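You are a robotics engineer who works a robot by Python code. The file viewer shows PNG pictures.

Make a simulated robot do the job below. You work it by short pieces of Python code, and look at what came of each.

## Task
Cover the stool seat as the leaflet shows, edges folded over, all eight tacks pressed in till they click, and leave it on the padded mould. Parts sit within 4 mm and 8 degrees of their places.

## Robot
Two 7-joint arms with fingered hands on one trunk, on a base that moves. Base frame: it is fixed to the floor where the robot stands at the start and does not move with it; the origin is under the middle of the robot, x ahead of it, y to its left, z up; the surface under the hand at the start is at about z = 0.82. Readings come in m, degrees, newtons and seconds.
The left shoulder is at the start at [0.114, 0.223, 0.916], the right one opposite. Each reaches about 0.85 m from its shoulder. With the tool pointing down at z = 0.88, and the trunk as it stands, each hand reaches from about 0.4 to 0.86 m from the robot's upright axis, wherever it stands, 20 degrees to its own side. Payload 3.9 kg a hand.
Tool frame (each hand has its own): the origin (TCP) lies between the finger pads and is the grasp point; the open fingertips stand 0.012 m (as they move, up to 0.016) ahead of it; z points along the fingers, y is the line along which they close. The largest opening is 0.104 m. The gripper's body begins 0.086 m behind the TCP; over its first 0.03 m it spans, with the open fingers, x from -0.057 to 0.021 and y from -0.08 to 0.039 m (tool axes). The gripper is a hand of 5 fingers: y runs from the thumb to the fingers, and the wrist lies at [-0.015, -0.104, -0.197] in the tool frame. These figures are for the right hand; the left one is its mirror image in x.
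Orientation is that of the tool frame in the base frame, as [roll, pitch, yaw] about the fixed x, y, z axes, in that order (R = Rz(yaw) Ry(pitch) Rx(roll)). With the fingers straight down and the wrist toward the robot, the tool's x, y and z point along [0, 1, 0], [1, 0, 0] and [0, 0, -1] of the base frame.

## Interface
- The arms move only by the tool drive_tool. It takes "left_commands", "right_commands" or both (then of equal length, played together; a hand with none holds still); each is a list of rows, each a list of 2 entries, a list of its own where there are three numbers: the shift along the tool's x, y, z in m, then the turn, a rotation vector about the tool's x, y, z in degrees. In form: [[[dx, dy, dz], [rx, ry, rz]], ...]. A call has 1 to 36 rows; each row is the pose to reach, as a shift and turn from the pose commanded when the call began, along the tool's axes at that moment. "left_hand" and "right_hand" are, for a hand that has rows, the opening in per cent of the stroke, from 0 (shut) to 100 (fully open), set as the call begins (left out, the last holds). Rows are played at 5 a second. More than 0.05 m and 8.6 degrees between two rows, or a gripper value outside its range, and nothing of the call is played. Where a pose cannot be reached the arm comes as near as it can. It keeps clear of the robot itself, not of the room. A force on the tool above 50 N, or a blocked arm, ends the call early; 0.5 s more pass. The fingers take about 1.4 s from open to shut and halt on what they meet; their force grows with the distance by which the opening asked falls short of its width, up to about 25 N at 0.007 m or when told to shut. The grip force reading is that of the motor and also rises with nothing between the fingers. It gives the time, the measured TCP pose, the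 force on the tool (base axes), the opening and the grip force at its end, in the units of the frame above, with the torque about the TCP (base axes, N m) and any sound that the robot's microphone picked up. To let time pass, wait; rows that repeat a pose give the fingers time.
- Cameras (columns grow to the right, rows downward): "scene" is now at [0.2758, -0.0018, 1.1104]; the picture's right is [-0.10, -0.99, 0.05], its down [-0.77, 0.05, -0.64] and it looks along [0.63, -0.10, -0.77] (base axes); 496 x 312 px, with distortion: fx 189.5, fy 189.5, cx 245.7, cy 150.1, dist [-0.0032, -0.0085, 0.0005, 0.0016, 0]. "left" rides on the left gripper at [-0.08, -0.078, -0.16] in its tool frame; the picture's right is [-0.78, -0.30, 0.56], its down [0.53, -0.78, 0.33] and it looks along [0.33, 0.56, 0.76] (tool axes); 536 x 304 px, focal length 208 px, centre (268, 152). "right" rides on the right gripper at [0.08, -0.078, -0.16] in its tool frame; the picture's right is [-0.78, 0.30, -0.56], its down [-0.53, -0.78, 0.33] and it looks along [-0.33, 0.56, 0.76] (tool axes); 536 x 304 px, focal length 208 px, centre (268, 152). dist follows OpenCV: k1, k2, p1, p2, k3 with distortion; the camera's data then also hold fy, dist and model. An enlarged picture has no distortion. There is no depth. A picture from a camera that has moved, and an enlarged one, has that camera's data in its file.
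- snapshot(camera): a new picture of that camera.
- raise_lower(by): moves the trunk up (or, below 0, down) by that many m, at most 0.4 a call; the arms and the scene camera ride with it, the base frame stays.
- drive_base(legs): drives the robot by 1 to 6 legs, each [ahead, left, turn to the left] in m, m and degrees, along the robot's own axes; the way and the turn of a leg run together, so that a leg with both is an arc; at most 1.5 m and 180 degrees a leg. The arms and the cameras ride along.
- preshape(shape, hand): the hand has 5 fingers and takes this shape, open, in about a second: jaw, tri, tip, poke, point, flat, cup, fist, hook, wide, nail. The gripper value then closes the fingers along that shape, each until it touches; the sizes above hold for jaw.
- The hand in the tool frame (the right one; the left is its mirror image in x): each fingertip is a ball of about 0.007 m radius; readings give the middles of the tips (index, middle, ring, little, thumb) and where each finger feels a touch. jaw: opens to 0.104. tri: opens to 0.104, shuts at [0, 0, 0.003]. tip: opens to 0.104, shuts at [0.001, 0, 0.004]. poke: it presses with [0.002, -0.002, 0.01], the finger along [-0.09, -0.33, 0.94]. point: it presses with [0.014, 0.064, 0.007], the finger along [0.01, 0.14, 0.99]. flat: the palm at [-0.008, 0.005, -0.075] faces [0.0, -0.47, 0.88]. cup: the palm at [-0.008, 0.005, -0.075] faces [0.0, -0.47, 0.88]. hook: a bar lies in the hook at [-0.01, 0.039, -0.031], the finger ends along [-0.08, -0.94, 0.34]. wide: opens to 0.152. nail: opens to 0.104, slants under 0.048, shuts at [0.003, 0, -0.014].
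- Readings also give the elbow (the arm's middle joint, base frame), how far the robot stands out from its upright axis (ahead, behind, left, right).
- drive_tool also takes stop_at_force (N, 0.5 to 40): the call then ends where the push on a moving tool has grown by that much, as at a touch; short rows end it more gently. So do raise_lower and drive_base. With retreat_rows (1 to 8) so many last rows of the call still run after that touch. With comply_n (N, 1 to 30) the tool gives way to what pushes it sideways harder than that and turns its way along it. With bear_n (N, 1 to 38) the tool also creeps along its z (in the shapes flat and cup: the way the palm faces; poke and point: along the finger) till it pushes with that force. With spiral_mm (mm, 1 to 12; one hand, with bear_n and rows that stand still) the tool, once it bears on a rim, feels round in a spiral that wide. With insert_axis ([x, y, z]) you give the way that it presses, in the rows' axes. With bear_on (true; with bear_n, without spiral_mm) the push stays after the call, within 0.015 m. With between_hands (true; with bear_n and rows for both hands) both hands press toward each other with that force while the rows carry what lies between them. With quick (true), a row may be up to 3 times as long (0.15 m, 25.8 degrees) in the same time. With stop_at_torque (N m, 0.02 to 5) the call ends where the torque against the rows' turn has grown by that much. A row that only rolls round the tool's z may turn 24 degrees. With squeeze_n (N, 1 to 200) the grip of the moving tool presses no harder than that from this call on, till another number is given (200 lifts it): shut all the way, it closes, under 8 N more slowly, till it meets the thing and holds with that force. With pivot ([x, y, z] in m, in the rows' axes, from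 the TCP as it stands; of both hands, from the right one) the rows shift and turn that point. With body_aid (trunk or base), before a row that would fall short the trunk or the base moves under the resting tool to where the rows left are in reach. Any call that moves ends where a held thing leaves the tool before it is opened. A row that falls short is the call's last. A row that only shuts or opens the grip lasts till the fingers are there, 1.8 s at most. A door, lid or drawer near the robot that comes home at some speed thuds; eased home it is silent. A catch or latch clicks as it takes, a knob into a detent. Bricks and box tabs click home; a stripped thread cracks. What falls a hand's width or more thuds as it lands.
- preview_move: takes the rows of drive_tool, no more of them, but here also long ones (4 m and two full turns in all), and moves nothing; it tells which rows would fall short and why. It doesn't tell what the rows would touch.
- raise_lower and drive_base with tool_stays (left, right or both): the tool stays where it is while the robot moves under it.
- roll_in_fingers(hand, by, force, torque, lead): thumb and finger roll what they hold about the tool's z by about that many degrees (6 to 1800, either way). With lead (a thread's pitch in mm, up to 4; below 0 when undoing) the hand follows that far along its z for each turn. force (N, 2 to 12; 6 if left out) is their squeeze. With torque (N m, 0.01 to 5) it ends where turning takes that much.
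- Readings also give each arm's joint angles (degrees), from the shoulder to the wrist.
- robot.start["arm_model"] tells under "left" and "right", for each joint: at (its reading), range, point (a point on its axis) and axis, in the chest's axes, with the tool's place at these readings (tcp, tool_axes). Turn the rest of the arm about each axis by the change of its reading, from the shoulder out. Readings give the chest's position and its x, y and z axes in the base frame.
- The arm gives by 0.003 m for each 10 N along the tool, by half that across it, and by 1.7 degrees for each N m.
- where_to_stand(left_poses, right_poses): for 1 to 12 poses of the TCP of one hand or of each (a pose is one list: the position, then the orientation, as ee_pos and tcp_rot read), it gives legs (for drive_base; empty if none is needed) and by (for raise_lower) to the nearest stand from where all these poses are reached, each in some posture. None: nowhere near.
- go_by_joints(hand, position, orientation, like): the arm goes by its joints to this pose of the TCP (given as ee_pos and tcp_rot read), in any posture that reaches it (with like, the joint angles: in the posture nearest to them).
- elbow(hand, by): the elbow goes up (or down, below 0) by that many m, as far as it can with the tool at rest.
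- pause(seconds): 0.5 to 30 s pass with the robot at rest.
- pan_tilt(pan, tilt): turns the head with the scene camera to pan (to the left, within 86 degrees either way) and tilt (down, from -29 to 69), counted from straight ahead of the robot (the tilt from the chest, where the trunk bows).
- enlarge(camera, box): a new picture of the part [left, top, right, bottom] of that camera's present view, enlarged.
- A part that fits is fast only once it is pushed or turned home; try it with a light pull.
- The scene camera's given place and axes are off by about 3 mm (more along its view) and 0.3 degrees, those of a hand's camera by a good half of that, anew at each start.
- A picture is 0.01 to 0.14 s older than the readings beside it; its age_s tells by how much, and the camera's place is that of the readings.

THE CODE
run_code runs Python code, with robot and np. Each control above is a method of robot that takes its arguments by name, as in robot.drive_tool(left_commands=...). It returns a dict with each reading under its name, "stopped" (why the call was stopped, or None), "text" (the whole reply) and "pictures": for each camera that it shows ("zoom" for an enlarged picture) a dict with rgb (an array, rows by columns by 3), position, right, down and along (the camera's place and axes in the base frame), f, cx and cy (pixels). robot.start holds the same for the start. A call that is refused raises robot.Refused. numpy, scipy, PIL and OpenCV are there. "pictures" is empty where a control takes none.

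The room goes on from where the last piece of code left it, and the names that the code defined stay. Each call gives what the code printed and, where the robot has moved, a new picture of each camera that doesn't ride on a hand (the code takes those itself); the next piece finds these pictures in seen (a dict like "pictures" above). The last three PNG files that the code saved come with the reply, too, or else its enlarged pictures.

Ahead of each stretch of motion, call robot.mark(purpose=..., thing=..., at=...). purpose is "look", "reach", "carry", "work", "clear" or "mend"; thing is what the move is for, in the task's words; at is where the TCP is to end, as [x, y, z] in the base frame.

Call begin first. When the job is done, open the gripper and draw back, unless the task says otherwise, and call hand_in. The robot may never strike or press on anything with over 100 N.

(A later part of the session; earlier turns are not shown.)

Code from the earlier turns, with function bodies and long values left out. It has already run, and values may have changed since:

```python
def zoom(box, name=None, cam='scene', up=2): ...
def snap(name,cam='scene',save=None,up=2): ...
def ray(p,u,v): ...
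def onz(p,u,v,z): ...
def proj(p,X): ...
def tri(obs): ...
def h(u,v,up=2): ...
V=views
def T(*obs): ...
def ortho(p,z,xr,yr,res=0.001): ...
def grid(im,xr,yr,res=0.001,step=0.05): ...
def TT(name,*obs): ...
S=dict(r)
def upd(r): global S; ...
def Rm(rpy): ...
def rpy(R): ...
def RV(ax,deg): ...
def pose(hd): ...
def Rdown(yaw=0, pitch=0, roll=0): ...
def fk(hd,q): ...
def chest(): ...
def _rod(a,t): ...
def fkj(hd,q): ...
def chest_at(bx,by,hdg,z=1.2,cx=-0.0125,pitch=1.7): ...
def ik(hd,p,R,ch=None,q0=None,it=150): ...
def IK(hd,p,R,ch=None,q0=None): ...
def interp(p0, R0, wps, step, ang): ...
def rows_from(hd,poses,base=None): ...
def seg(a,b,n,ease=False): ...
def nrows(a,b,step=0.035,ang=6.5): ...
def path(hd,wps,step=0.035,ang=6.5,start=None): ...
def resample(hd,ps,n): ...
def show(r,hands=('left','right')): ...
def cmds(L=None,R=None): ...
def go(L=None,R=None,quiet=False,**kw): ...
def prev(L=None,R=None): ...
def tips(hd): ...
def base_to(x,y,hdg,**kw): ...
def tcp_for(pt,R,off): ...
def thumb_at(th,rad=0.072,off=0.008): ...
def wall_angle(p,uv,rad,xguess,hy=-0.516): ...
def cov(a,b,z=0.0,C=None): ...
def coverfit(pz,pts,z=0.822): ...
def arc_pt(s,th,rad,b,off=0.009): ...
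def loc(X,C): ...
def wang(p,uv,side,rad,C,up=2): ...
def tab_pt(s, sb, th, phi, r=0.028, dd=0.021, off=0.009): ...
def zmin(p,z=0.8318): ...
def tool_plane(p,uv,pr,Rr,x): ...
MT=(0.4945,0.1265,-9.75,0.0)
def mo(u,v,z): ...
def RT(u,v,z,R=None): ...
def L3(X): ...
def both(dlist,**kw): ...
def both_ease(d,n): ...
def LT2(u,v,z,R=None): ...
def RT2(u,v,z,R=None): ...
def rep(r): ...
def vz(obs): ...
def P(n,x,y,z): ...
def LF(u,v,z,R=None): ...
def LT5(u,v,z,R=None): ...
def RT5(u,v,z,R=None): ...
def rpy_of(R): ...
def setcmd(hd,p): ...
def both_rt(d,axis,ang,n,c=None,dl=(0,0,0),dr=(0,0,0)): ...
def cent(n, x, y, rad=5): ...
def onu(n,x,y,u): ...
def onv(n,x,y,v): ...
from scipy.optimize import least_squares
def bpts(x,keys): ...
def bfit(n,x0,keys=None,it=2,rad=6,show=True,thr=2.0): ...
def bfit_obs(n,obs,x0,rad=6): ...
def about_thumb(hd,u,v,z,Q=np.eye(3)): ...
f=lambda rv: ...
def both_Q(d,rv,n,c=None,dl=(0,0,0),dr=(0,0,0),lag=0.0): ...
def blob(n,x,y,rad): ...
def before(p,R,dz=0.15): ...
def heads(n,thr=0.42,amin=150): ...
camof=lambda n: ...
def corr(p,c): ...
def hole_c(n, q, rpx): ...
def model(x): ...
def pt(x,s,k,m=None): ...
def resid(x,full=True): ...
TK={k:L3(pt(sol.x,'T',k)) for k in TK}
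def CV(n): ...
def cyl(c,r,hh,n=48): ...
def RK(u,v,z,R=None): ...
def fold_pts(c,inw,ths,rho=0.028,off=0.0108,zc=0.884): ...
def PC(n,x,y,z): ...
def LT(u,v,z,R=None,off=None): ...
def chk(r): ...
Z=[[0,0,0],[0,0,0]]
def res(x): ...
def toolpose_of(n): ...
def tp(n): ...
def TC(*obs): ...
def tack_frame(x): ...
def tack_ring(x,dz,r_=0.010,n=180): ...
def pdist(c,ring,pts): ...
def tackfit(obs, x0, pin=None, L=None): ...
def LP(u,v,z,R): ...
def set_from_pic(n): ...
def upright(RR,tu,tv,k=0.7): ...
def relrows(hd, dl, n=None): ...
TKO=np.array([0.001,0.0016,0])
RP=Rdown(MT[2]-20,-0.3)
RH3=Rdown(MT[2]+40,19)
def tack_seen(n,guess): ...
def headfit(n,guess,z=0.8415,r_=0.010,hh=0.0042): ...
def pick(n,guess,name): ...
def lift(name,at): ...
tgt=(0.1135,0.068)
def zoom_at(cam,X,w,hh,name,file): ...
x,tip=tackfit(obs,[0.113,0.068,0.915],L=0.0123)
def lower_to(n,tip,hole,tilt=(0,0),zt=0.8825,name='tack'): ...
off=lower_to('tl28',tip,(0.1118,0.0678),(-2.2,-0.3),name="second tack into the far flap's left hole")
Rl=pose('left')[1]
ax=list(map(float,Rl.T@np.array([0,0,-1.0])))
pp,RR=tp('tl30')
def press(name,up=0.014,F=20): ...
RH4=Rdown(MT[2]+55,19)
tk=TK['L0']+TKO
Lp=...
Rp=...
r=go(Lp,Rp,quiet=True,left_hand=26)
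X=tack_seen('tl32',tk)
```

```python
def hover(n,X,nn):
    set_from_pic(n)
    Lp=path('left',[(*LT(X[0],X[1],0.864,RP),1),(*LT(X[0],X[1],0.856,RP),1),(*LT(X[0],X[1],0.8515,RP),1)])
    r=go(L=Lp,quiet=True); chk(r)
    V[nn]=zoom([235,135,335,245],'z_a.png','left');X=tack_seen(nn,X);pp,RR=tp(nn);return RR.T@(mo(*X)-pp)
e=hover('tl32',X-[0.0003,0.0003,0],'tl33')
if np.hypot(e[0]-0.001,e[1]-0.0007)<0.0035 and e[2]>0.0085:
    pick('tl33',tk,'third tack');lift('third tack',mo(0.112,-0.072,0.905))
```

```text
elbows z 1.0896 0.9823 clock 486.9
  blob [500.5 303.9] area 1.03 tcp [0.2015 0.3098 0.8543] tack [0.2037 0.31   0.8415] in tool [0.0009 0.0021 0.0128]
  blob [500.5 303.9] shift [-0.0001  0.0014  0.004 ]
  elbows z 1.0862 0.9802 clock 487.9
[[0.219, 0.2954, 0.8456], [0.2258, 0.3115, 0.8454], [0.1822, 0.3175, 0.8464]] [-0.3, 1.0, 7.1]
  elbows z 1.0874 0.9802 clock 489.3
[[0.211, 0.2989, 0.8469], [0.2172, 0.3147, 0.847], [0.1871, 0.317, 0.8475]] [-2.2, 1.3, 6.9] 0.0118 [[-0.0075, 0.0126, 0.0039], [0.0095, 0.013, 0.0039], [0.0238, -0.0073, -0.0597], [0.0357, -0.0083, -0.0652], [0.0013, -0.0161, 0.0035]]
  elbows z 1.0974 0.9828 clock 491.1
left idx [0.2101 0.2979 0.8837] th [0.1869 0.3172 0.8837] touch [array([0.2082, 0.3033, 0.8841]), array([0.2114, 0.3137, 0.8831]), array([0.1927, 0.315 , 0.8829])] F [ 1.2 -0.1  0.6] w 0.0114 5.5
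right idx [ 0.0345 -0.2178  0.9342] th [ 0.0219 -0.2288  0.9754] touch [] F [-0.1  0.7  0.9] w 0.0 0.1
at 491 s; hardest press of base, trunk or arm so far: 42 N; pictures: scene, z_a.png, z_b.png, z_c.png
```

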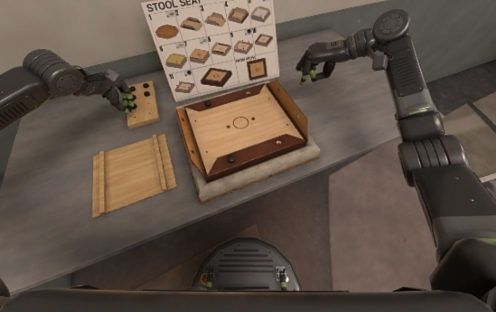

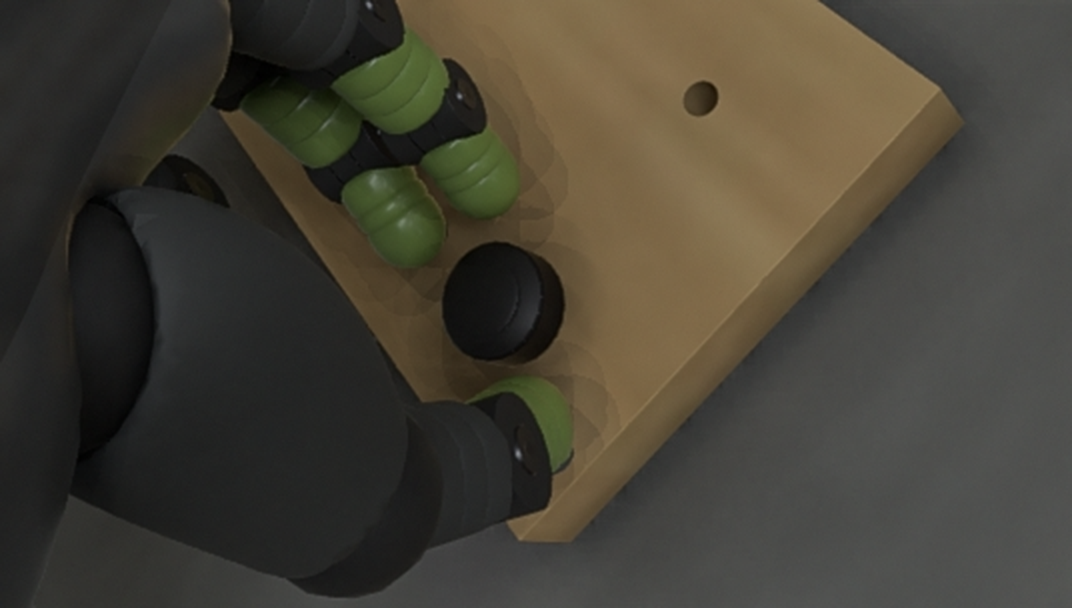

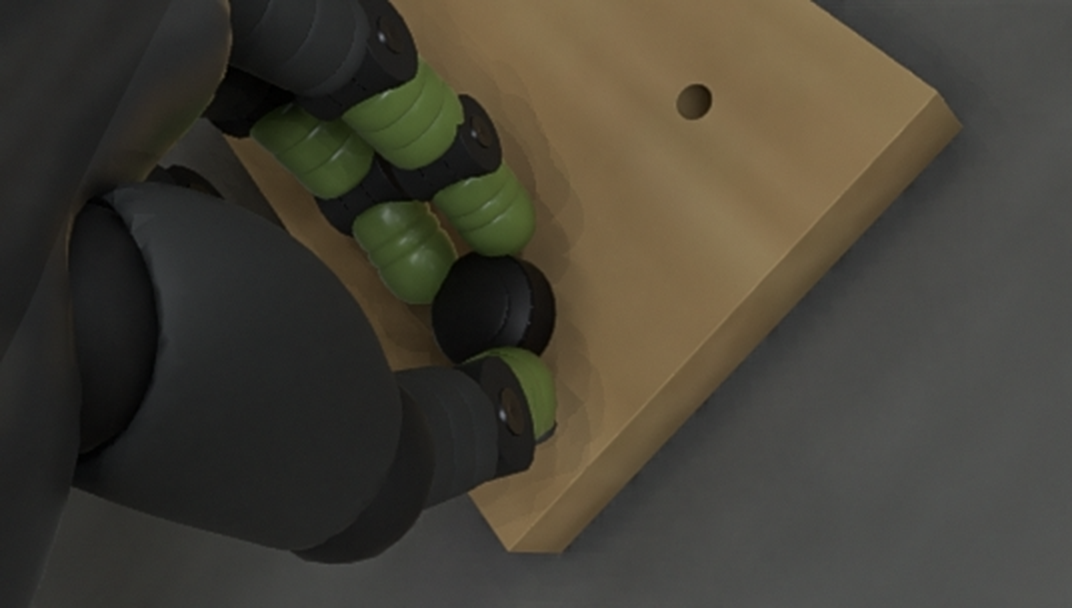

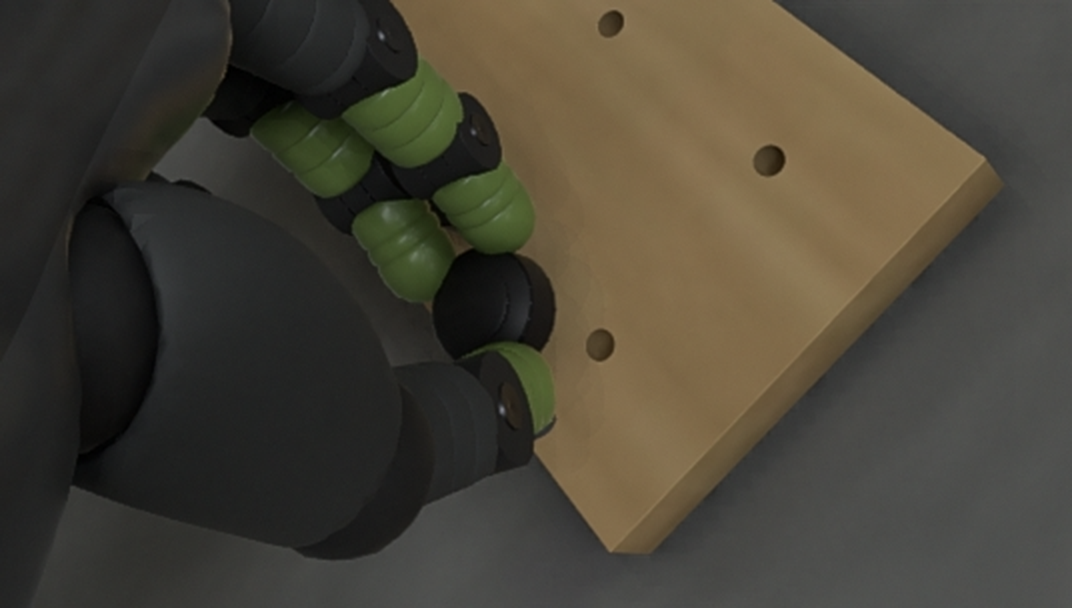

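```python
GO=(0,0,0.003);tgt=(0.1125,-0.072);RI=Rdown(MT[2]-30,-0.3)
Lp=path('left',[(*LT(0.198,0.305,0.915,RP),1),(*LT(0.182,0.285,0.945,RP),1),(*LT(0.15,0.235,0.963,RP),2),(*LT(0.12,0.13,0.965,RI),4),(*LT(0.112,-0.02,0.958,RI),5),(*LT(0.112,-0.058,0.947,RI),1),(*LT(*tgt,0.934,RI),1),(*LT(*tgt,0.926,RI),1)])
t=robot.preview_move(**cmds(Lp,None))['text'];print(t)
if 'every row' in t:
    r=go(L=Lp,quiet=True); chk(r); rep(r)
    V['tl34']=zoom([262,170,312,205],'z_c.png','left')
    zoom_at('right',mo(*tgt,0.906),56,42,'tr34','z_a.png')
    zoom_at('scene',mo(*tgt,0.902),40,28,'s34','z_b.png')
```

```text
every row is in reach
left fingertips at the last pose, as now bent (base frame): [[0.598, 0.021, 0.926], [0.61, 0.034, 0.926], [0.605, 0.059, 0.994], [0.613, 0.069, 0.999], [0.583, 0.047, 0.927]]
  elbows z 1.1136 0.9824 clock 495.6
left idx [ 0.1201 -0.0856  0.9249] th [ 0.1018 -0.0628  0.9268] touch [array([ 0.1185, -0.0804,  0.9255]), array([ 0.1249, -0.0694,  0.924 ]), array([ 0.1061, -0.0658,  0.9244])] F [ 0.2 -0.2 -0.2] w 0.0105 4.5
right idx [ 0.0342 -0.2181  0.9341] th [ 0.0216 -0.2291  0.9753] touch [] F [-0.   0.1 -0.8] w 0.0 0.0
right [253. 113.]
scene [248.  89.]
at 496 s; hardest press of base, trunk or arm so far: 42 N; pictures: scene, z_c.png, z_a.png, z_b.png
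```

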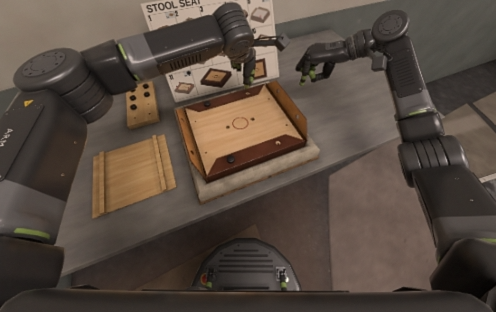

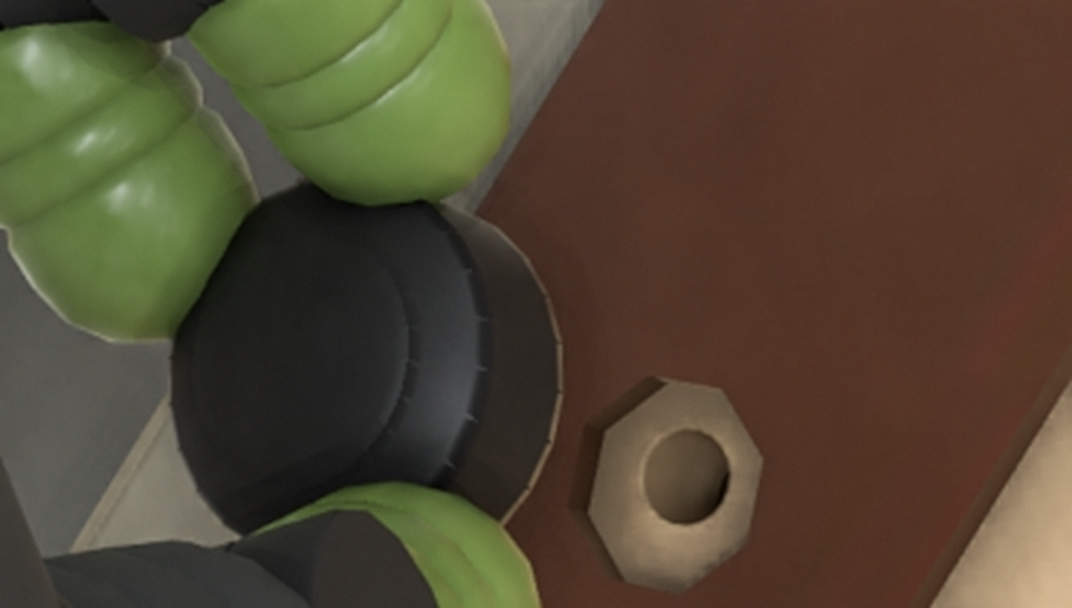

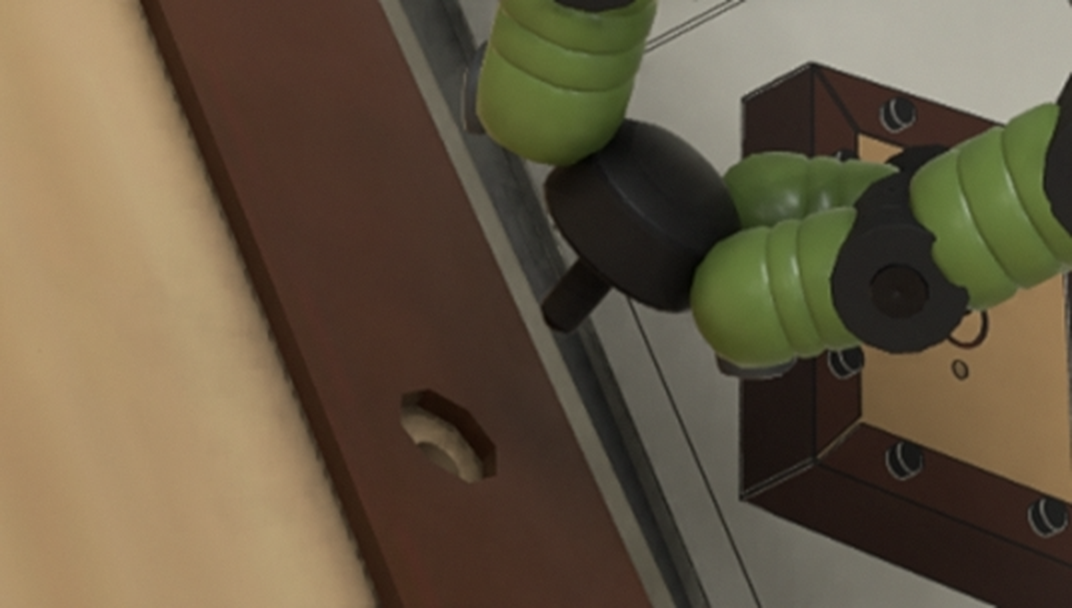

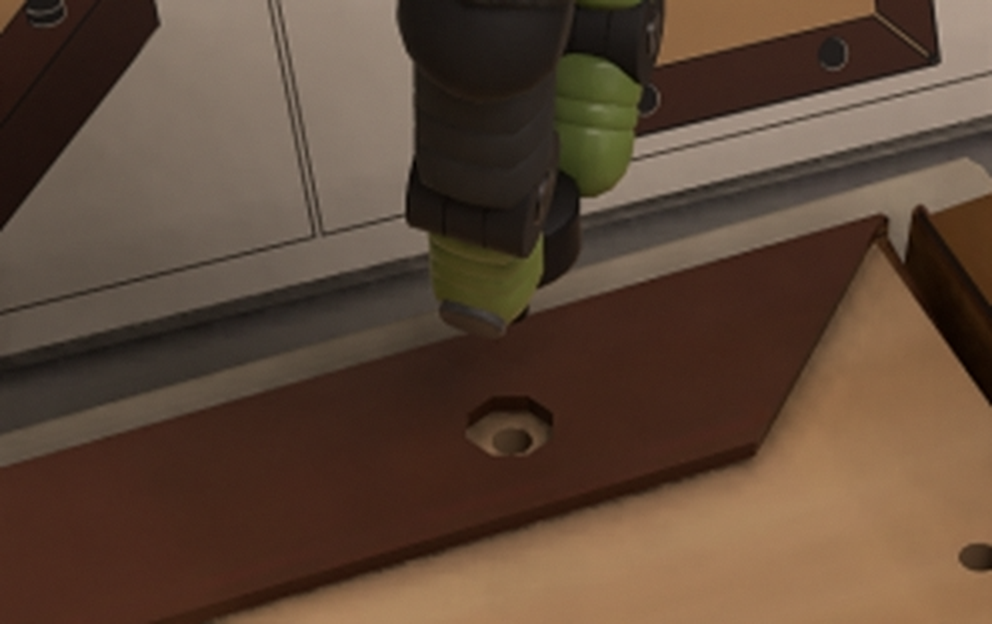

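```python
obs=[('tl34','top',[(170,390),(180,450),(205,500),(238,532),(174,340),(250,208),(300,182),(440,208),(474,268),(489,335),(482,405),(455,470)]),
('tl34','bot',[(480,218),(525,260),(552,315),(563,380),(552,445),(525,500)]),
('tr34','bot',[(544,190),(555,225),(580,258),(612,287),(650,306),(680,311)]),
('tr34','top',[(607,160),(622,190),(650,222),(685,246),(635,121),(670,135),(710,170),(735,208)]),
('tr34','pin',(559,316))]
x,tip=tackfit(obs,[0.113,-0.072,0.915],L=0.0123)
pp,RR=tp('tl34');print('tip in tool',np.round(RR.T@(mo(*tip)-pp),4),'head bottom in tool',np.round(RR.T@(mo(*x[:3])-pp),4))
print('board hole L',PC('tl34',686,476,0.881),'S',PC('s34',511,440,0.881))
print('flap hole',np.round(L3(TC(('tl34',666,484),('tr34',448,436))[0]),4),TC(('tl34',666,484),('tr34',448,436))[1])
print('board hole tri',np.round(L3(TC(('tl34',686,476),('tr34',434,464))[0]),4))
```

```text
head bottom [ 0.1096 -0.0743  0.9202] tilt [-2.3  3. ] h,L [0.0081 0.0121] pin tip [ 0.1101 -0.0749  0.9082] rms 0.33
tip in tool [-0.0026 -0.0015  0.0203] head bottom in tool [-0.0024 -0.0023  0.0083]
board hole L [ 0.112  -0.0737  0.881 ] S [ 0.1126 -0.0723  0.881 ]
flap hole [ 0.1104 -0.0737  0.887 ] [0.0006, 0.0006]
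board hole tri [ 0.1115 -0.0741  0.8828]
at 496 s; hardest press of base, trunk or arm so far: 42 N; pictures: none, as the robot has not moved
```

```python
def feel_in(F=14,sq=10):
    Rl=pose('left')[1];ax=list(map(float,Rl.T@np.array([0,0,-1.0])))
    r=upd(robot.drive_tool(left_commands=[Z,Z,Z],left_hand=0,squeeze_n=sq,bear_n=F,spiral_mm=2.5,insert_axis=ax)); chk(r); rep(r)
    print([l for l in r['text'].split('\n') if 'went' in l]);return r
off=lower_to('tl34',tip,(tip[0]+0.0008,tip[1]+0.0002),(-1.5,1.5),zt=0.8855,name="third tack into the far flap's right hole")
r=feel_in()
V['tl35']=zoom([262,170,312,205],'z_c.png','left')
zoom_at('right',mo(*tgt,0.892),56,42,'tr35','z_a.png')
```

```text
elbows z 1.1042 0.9824 clock 497.2
F [0.3, -0.6, 0.1] pin [ 0.1115 -0.0721  0.8874]
  elbows z 1.0898 0.9824 clock 514.4
left idx [ 0.1182 -0.0873  0.8932] th [ 0.1012 -0.0659  0.8959] touch [array([ 0.1172, -0.0834,  0.8938]), array([ 0.1244, -0.0735,  0.8936]), array([ 0.1063, -0.067 ,  0.8951])] F [1.9 0.5 5.4] w 0.0103 10.0
right idx [ 0.0333 -0.2179  0.9349] th [ 0.0207 -0.2289  0.9761] touch [] F [ 0.1  0.1 -1.2] w 0.0 0.1
['the left tool went since the first touch: [-0.0012, -0.0022, -0.0053]']
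right [248. 118.]
at 514 s; hardest press of base, trunk or arm so far: 42 N; pictures: scene, z_c.png, z_a.png
```

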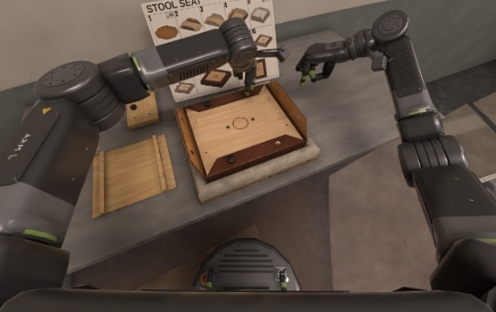

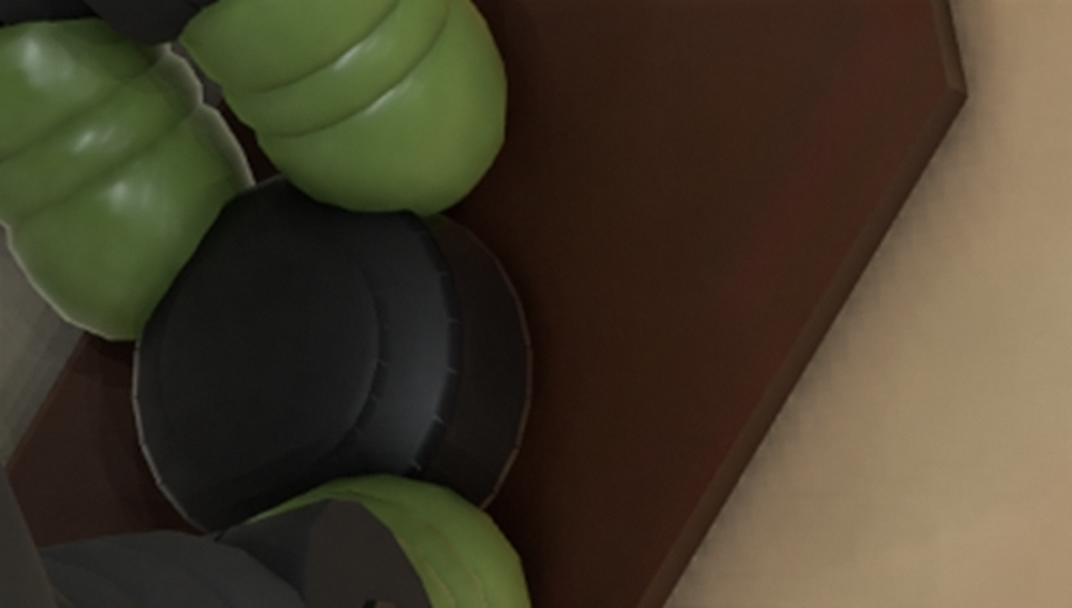

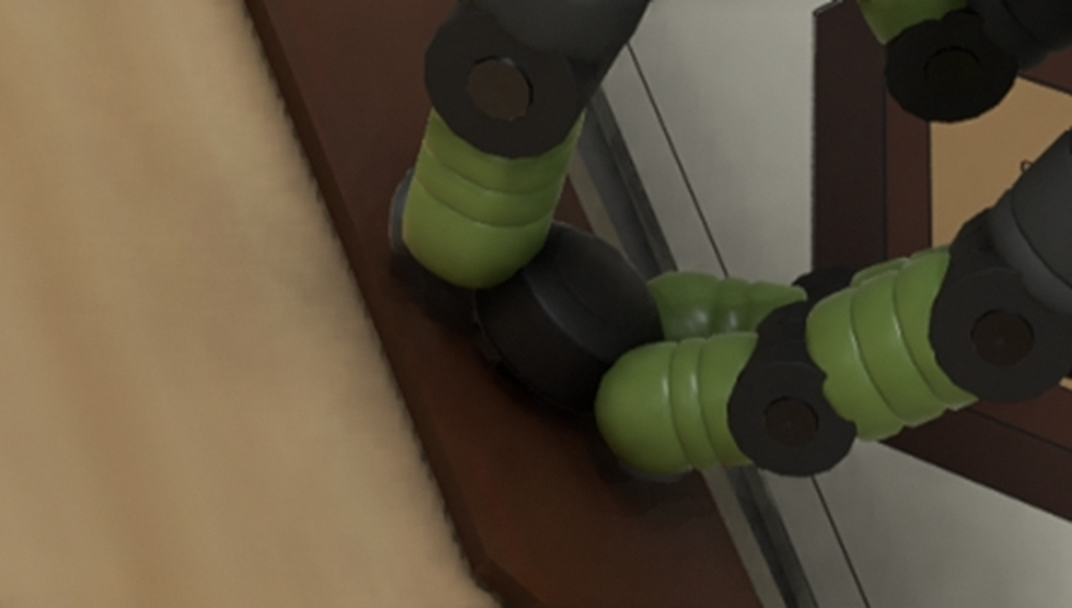

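```python
r=press("third tack pressed home")
zoom_at('right',mo(*tgt,0.892),56,42,'tr36','z_a.png')
```

```text
elbows z 1.099 0.9824 clock 516.8
  up [[0.1231, -0.0896, 0.9053], [0.1319, -0.0728, 0.9053], [0.0968, -0.0627, 0.9073]] [0.5, 0.5, 0.1] 0.0214
  >> heard: snap
  elbows z 1.0944 0.981 clock 520.4
left idx [ 0.1121 -0.0847  0.8996] th [ 0.1091 -0.0724  0.9006] touch [array([ 0.1154, -0.0822,  0.8921]), array([ 0.1227, -0.0752,  0.8936]), array([ 0.1081, -0.0684,  0.8934])] F [ 1.4 -1.1 18.7] w 0.0026 5.0
right idx [ 0.0335 -0.2177  0.9339] th [ 0.0208 -0.2287  0.9751] touch [] F [-0.1 -1.   0.4] w 0.0 0.0
[[-0.0086, 0.0032, 0.0032], [0.0097, 0.0109, 0.0029], [0.0251, -0.0055, -0.0592], [0.0357, -0.0074, -0.0648], [0.0006, -0.0056, 0.0026]] [0.47, -0.88, 18.17]
right [248. 119.]
at 520 s; hardest press of base, trunk or arm so far: 42 N; pictures: scene, z_a.png
```

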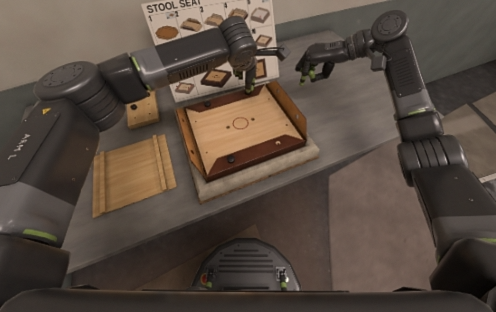

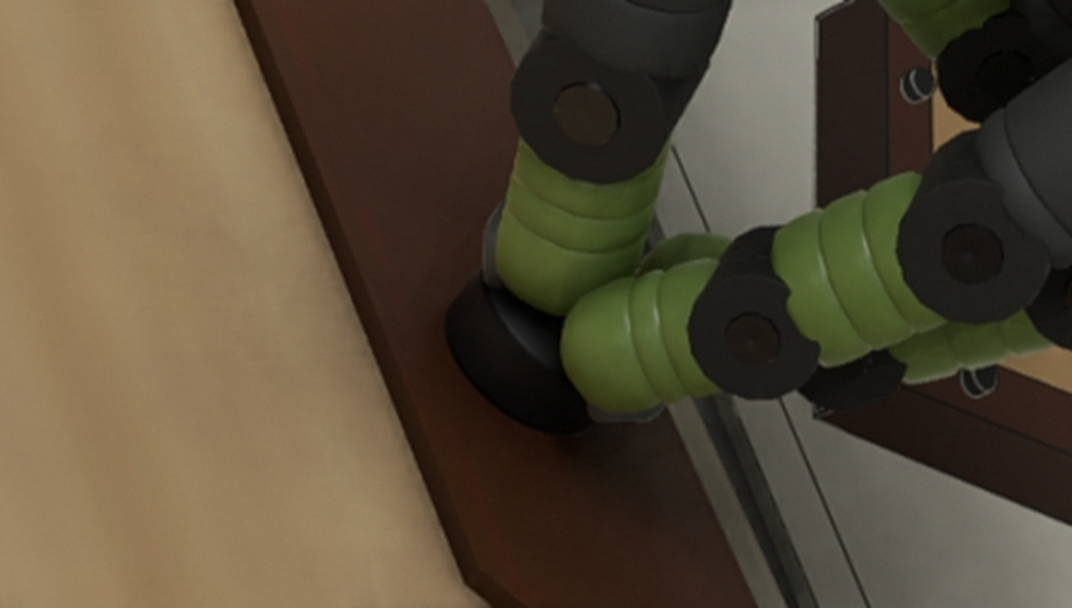

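```python
GO=(0,0.0005,0.003);TKO=np.array([0.0015,0.002,0])
tk=TK['L1']+TKO
robot.mark(purpose="reach",thing="fourth tack",at=list(np.round(LT(tk[0],tk[1],0.846)[0],4)))
Lp=path('left',[(*LT(0.112,-0.072,0.925,RI),1),(*LT(0.112,-0.055,0.952,RI),1),(*LT(0.115,-0.01,0.968,RI),2),(*LT(0.135,0.14,0.970,RP),4),(*LT(0.175,0.24,0.968,RP),3),(*LT(0.235,0.295,0.945,RP),2),(*LT(tk[0],tk[1],0.91,RP),1),(*LT(tk[0],tk[1],0.880,RP),1)])
t=robot.preview_move(**cmds(Lp,None))['text'];print(t)
if 'every row' in t:
    r=go(Lp,None,quiet=True,left_hand=26); chk(r); rep(r)
    V['tl37']=zoom([235,135,335,245],'z_c.png','left')
    V['sb37']=zoom([175,70,315,185],'z_a.png','scene')
    X=tack_seen('tl37',tk)
```

```text
every row is in reach
left fingertips at the last pose, as now bent (base frame): [[0.792, 0.381, 0.869], [0.807, 0.392, 0.869], [0.801, 0.413, 0.931], [0.806, 0.423, 0.938], [0.789, 0.393, 0.87]]
  elbows z 1.0831 0.9825 clock 524.7
left idx [0.2653 0.2948 0.8663] th [0.2297 0.3158 0.8691] touch [] F [0.2 0.1 0.6] w 0.0268 0.1
right idx [ 0.034  -0.2181  0.9336] th [ 0.0214 -0.2291  0.9748] touch [] F [-0.5 -0.1 -0.2] w 0.0 0.1
  blob [542.2 322.3] area 1.0 tcp [0.2494 0.3073 0.8714] tack [0.2519 0.3087 0.8415] in tool [0.002  0.0024 0.0299]
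at 525 s; hardest press of base, trunk or arm so far: 42 N; pictures: scene, z_c.png, z_a.png
```

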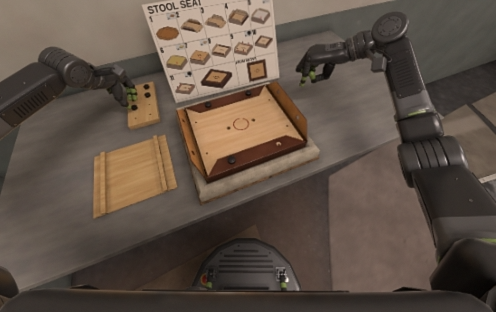

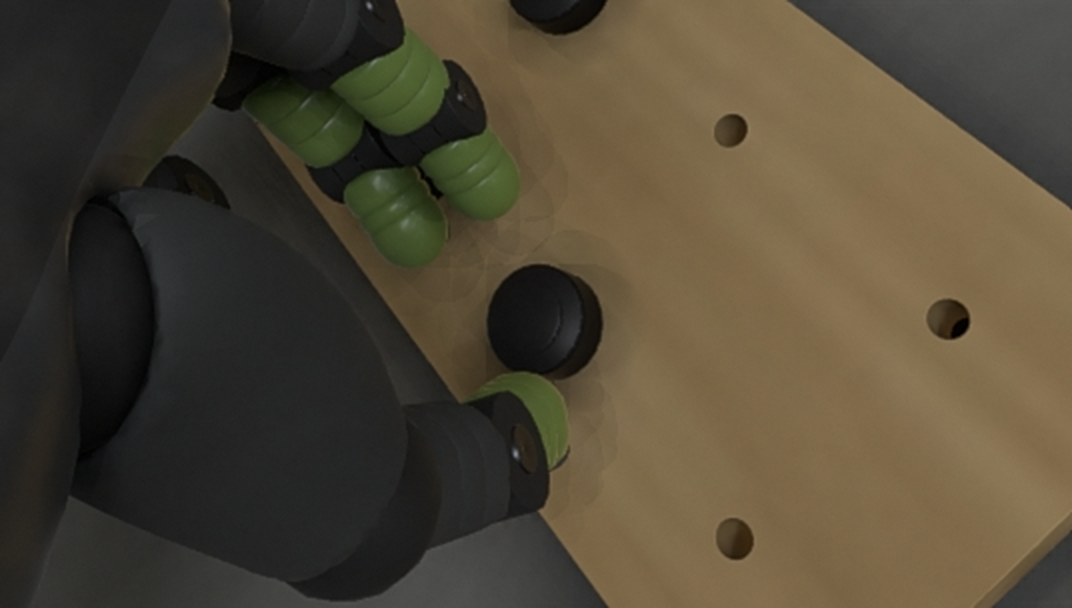

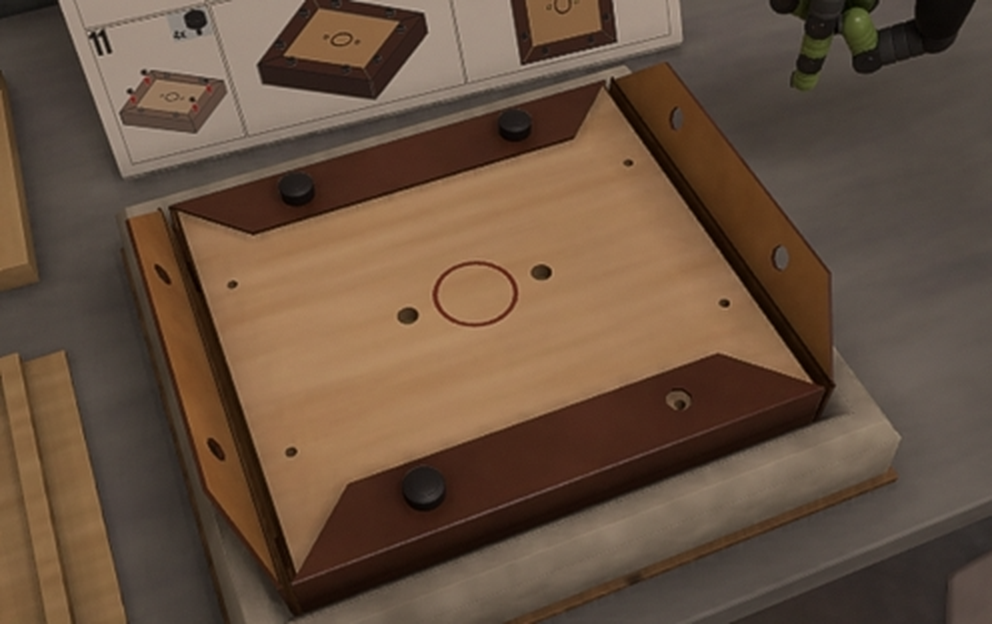

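```python
def held(): return sum(t is not None for t in (S.get('left_touch') or []))>=2 and 0.007<S['left_width']<0.017
e=hover('tl37',X,'tl38');ok=False
if np.hypot(e[0]-0.001,e[1]-0.0007)<0.0035 and e[2]>0.0085:
    pick('tl38',tk,'fourth tack');lift('fourth tack',mo(-0.107,-0.072,0.905));ok=held()
if ok:
    GO=(0,0,0.003);tgt=(-0.1075,-0.072);RI=Rdown(MT[2]-35,-0.3)
    Lp=path('left',[(*LT(0.247,0.305,0.915,RP),1),(*LT(0.222,0.285,0.945,RP),1),(*LT(0.17,0.235,0.963,RP),2),(*LT(0.08,0.135,0.965,RP),4),(*LT(-0.06,-0.025,0.958,RI),7),(*LT(-0.095,-0.06,0.947,RI),2),(*LT(*tgt,0.934,RI),1),(*LT(*tgt,0.926,RI),1)])
    t=robot.preview_move(**cmds(Lp,None))['text'];print(t)
    if 'every row' in t:
        r=go(L=Lp,quiet=True); chk(r); rep(r)
        V['tl39']=zoom([262,170,312,205],'z_c.png','left')
        zoom_at('right',mo(*tgt,0.906),56,42,'tr39','z_a.png')
        zoom_at('scene',mo(*tgt,0.902),40,28,'s39','z_b.png')
```

```text
elbows z 1.0735 0.9825 clock 525.7
  blob [511.7 308.3] area 1.04 tcp [0.2521 0.3091 0.8544] tack [0.2521 0.3082 0.8415] in tool [-0.0008  0.0004  0.0129]
  blob [511.7 308.3] shift [-0.0018 -0.0003  0.0041]
  elbows z 1.074 0.9826 clock 526.7
[[0.2664, 0.2951, 0.8452], [0.273, 0.3108, 0.8458], [0.2307, 0.3173, 0.8477]] [-0.6, 0.6, 7.5]
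  elbows z 1.0748 0.9826 clock 528.1
[[0.2599, 0.2973, 0.8463], [0.2667, 0.313, 0.8466], [0.236, 0.3154, 0.8471]] [-1.6, 0.5, 6.9] 0.0118 [[-0.0074, 0.0129, 0.0044], [0.0097, 0.0139, 0.0041], [0.0233, -0.0075, -0.0561], [0.0362, -0.0081, -0.0628], [0.0014, -0.0158, 0.0038]]
  elbows z 1.0831 0.9849 clock 530.0
left idx [0.2601 0.2962 0.8843] th [0.2373 0.3143 0.8843] touch [array([0.257 , 0.3006, 0.8844]), array([0.2616, 0.3115, 0.8852]), array([0.2422, 0.3132, 0.8835])] F [ 1.1 -0.9  0.2] w 0.0108 5.1
right idx [ 0.0339 -0.2181  0.9336] th [ 0.0213 -0.2291  0.9748] touch [] F [ 0.5  0.3 -0.2] w 0.0 0.0
every row is in reach
left fingertips at the last pose, as now bent (base frame): [[0.381, 0.055, 0.924], [0.394, 0.067, 0.924], [0.392, 0.093, 0.991], [0.399, 0.101, 0.997], [0.367, 0.081, 0.925]]
  elbows z 1.095 0.9817 clock 534.3
left idx [-0.0985 -0.0898  0.9232] th [-0.1162 -0.0667  0.923 ] touch [array([-0.1007, -0.0848,  0.9225]), array([-0.0932, -0.0757,  0.9231]), array([-0.1111, -0.069 ,  0.9224])] F [-0.  -0.5 -0.1] w 0.0106 5.1
right idx [ 0.0336 -0.2178  0.9338] th [ 0.021  -0.2288  0.975 ] touch [] F [ 0.2  0.4 -1.1] w 0.0 0.1
right [54. 59.]
scene [279. 139.]
at 534 s; hardest press of base, trunk or arm so far: 42 N; pictures: scene, z_c.png, z_a.png, z_b.png
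```

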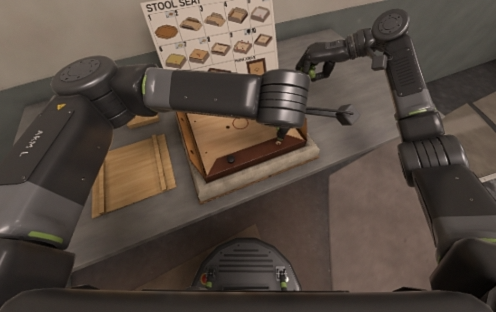

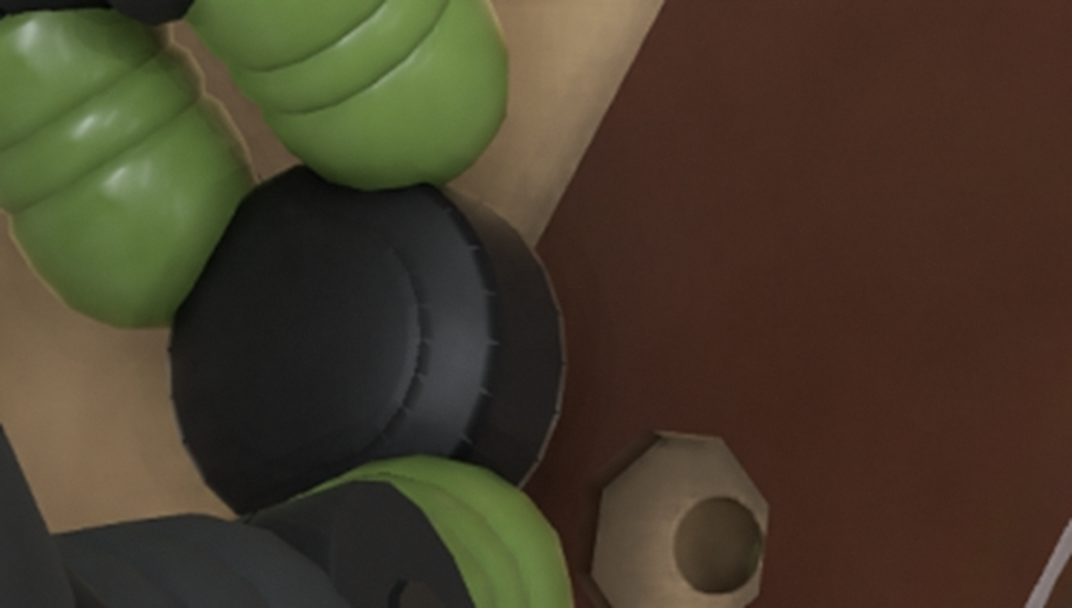

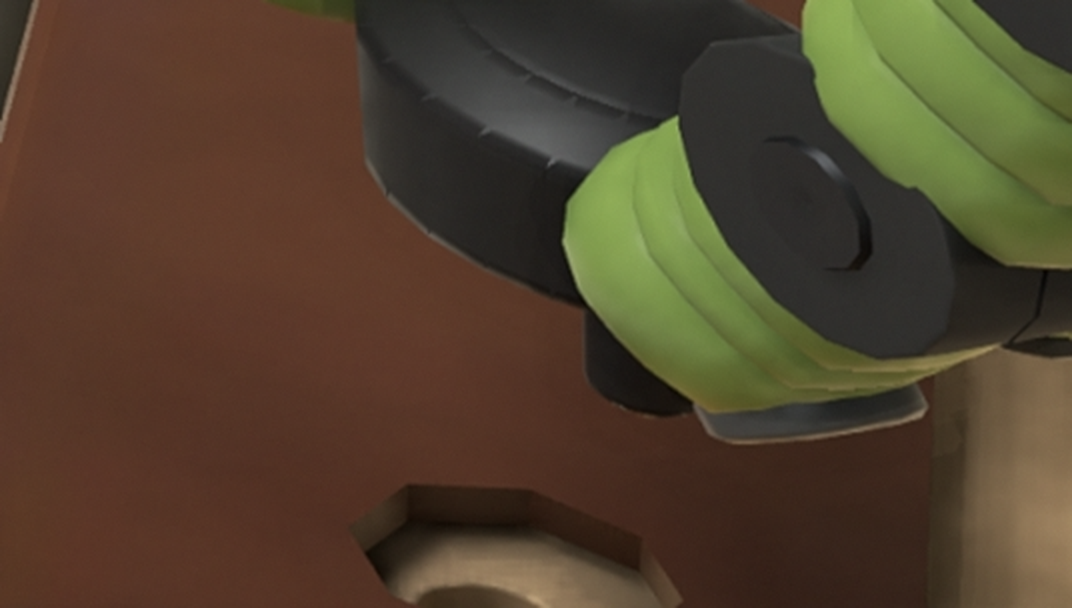

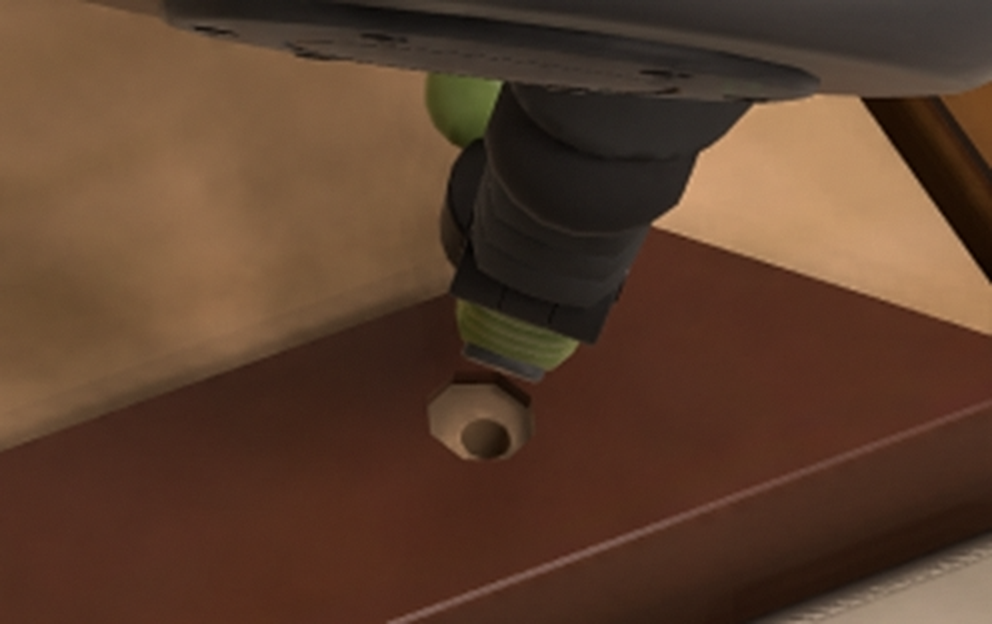

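```python
obs=[('tl39','top',[(168,360),(180,430),(205,480),(238,513),(174,318),(250,190),(305,166),(438,188),(480,248),(497,320),(493,395),(472,445)]),
('tl39','bot',[(490,205),(535,252),(562,315),(566,370),(555,425),(530,475)]),
('tr39','bot',[(365,160),(388,195),(430,234),(490,270),(560,300)]),
('tr39','top',[(357,30),(388,62),(428,98),(485,133),(550,163),(770,15)]),
('tr39','pin',(648,383))]
x,tip=tackfit(obs,[-0.107,-0.074,0.915],L=0.0123)
pp,RR=tp('tl39');print('tip in tool',np.round(RR.T@(mo(*tip)-pp),4),'head bottom in tool',np.round(RR.T@(mo(*x[:3])-pp),4))
print('prior tip',np.round(L3(pp+RR@[-0.0005,0,0.024]),4))
print('board hole L',PC('tl39',719,545,0.881),'S',PC('s39',485,438,0.881))
print('board hole tri',np.round(L3(TC(('tl39',719,545),('s39',485,438))[0]),4),np.round(L3(TC(('tl39',719,545),('tr39',488,615))[0]),4))
```

```text
head bottom [-0.1065 -0.0775  0.9198] tilt [-14.6   6.2] h,L [0.0077 0.0121] pin tip [-0.1035 -0.0787  0.9082] rms 1.28
tip in tool [-0.0016  0.0027  0.0178] head bottom in tool [-0.0023 -0.0006  0.0062]
prior tip [-0.1051 -0.0764  0.902 ]
board hole L [-0.1109 -0.0739  0.881 ] S [-0.1098 -0.0719  0.881 ]
board hole tri [-0.1084 -0.0734  0.8775] [-0.1101 -0.0733  0.8828]
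at 534 s; hardest press of base, trunk or arm so far: 42 N; pictures: none, as the robot has not moved
```

```python
def leftfit(n,top,bot,hb=0.0119):
    c=CV(n);pp,RR=tp(n);x0=L3(pp+RR@[0,0,hb])
    def res(x):
        o=pdist(c,tack_ring(x,0.0083),top)+pdist(c,tack_ring(x,0),bot)
        o+=[((RR.T@(mo(*x[:3])-pp))[2]-hb)*2000,x[3]*0.02,x[4]*0.02];return np.array(o)
    s=least_squares(res,np.r_[x0,0,0],x_scale=[1e-3]*3+[3,3]);x=s.x;cc,e1,e2,ax=tack_frame(x);tip=cc-ax*0.0123
    print(n,'head',np.round(x[:3],4),'tilt',np.round(x[3:],1),'tip',np.round(tip,4),'in tool',np.round(RR.T@(mo(*tip)-pp),4),'rms',round(float(np.sqrt(np.mean(s.fun**2))),2));return x,tip
leftfit('tl18b',[(189,375),(200,440),(240,495),(250,208),(315,168),(455,180),(505,245),(522,320),(510,400),(485,450)],[(520,210),(565,265),(587,335),(580,405),(555,470)])
leftfit('tl28',[(169,385),(175,440),(200,500),(228,535),(175,335),(245,215),(295,186),(445,218),(478,270),(495,330),(490,395),(468,460)],[(490,228),(535,275),(560,340),(564,395),(548,465)])
leftfit('tl34',[(170,390),(180,450),(205,500),(238,532),(174,340),(250,208),(300,182),(440,208),(474,268),(489,335),(482,405),(455,470)],[(480,218),(525,260),(552,315),(563,380),(552,445),(525,500)])
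x,tip=leftfit('tl39',obs[0][2],obs[1][2])
```

```text
tl18b head [-0.109   0.0637  0.9115] tilt [-4.4 -2.2] tip [-0.1081  0.0642  0.8992] in tool [-0.0012  0.      0.0241] rms 0.17
tl28 head [0.1128 0.0676 0.9171] tilt [-3.6 -0.8] tip [0.1136 0.0677 0.9048] in tool [ 0.0001 -0.0004  0.0241] rms 0.2
tl34 head [ 0.1115 -0.0733  0.9166] tilt [-2.2  0.3] tip [ 0.1119 -0.0734  0.9044] in tool [-0.0003 -0.0006  0.0242] rms 0.15
tl39 head [-0.1053 -0.0767  0.9141] tilt [-6.1  1. ] tip [-0.104  -0.0769  0.9019] in tool [-0.0003  0.0012  0.0241] rms 0.17
at 534 s; hardest press of base, trunk or arm so far: 42 N; pictures: none, as the robot has not moved
```

```python
def push_in(off,F=8):
    r=upd(robot.drive_tool(left_commands=[Z,Z,Z,Z],left_hand=0,squeeze_n=9,bear_n=F)); chk(r)
    p,R_=pose('left');q=L3(p+R_@off);print('pin',np.round(q,4),'F',S['left_force'],'w',S['left_width'],'balls z',np.round(tips('left')[[0,1,4],2],4));return q
off=lower_to('tl39',tip,(-0.1106,-0.0737),(-5.5,1),zt=0.8835,name="fourth tack into the near flap's right hole")
q=push_in(off)
V['tl40']=zoom([262,170,312,205],'z_c.png','left')
zoom_at('right',mo(*tgt,0.885),70,52,'tr40','z_a.png')
```

```text
elbows z 1.0797 0.9817 clock 536.4
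F [0.6, -0.2, -0.2] pin [-0.1097 -0.0707  0.885 ]
  elbows z 1.0793 0.9799 clock 537.6
pin [-0.1113 -0.0721  0.8795] F [-0.1, -0.9, 7.9] w 0.0115 balls z [0.899  0.8988 0.9009]
right [53. 78.]
at 538 s; hardest press of base, trunk or arm so far: 42 N; pictures: scene, z_c.png, z_a.png
```

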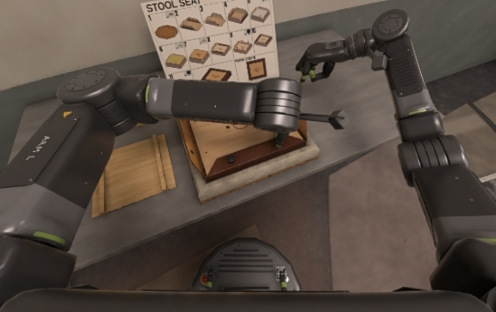

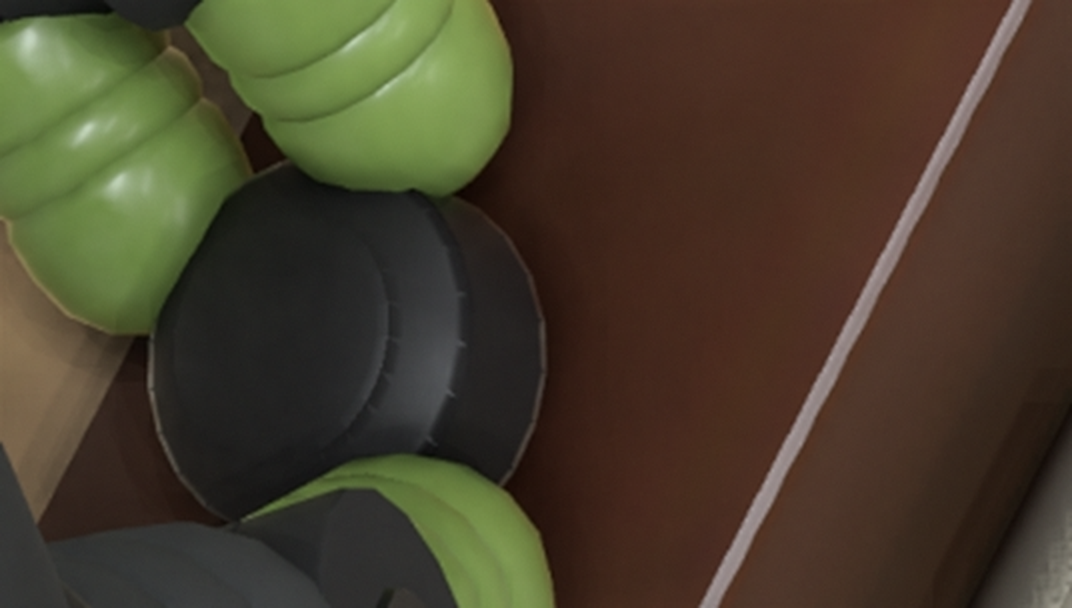

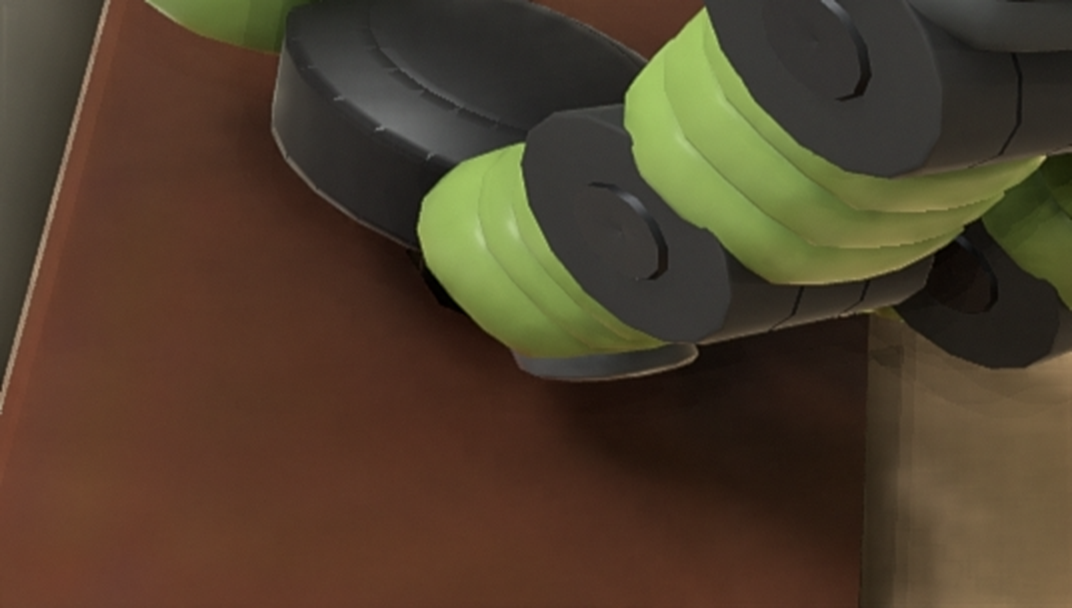

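```python
r=feel_in(F=14,sq=10)
p,R_=pose('left');print('pin',np.round(L3(p+R_@off),4))
V['tl41']=zoom([262,170,312,205],'z_c.png','left')
zoom_at('right',mo(*tgt,0.885),70,52,'tr41','z_a.png')
```

```text
>> stopped in row 3 (left hand): it sank and bears again, or is held from two sides; the commanded pose is now the measured one
  elbows z 1.0742 0.9772 clock 544.1
left idx [-0.1035 -0.0856  0.8955] th [-0.1206 -0.0625  0.8977] touch [array([-0.1048, -0.0808,  0.8948]), array([-0.0968, -0.0712,  0.8943]), array([-0.1164, -0.0652,  0.8965])] F [-0.9  0.1  1.5] w 0.0128 9.4
right idx [ 0.0336 -0.2193  0.9343] th [ 0.021  -0.2303  0.9755] touch [] F [-1.  -0.2  0.4] w 0.0 0.0
['the left tool went since the first touch: [0.0017, -0.0004, -0.0051]']
pin [-0.1086 -0.0722  0.8751]
right [51. 77.]
at 544 s; hardest press of base, trunk or arm so far: 42 N; pictures: scene, z_c.png, z_a.png
```

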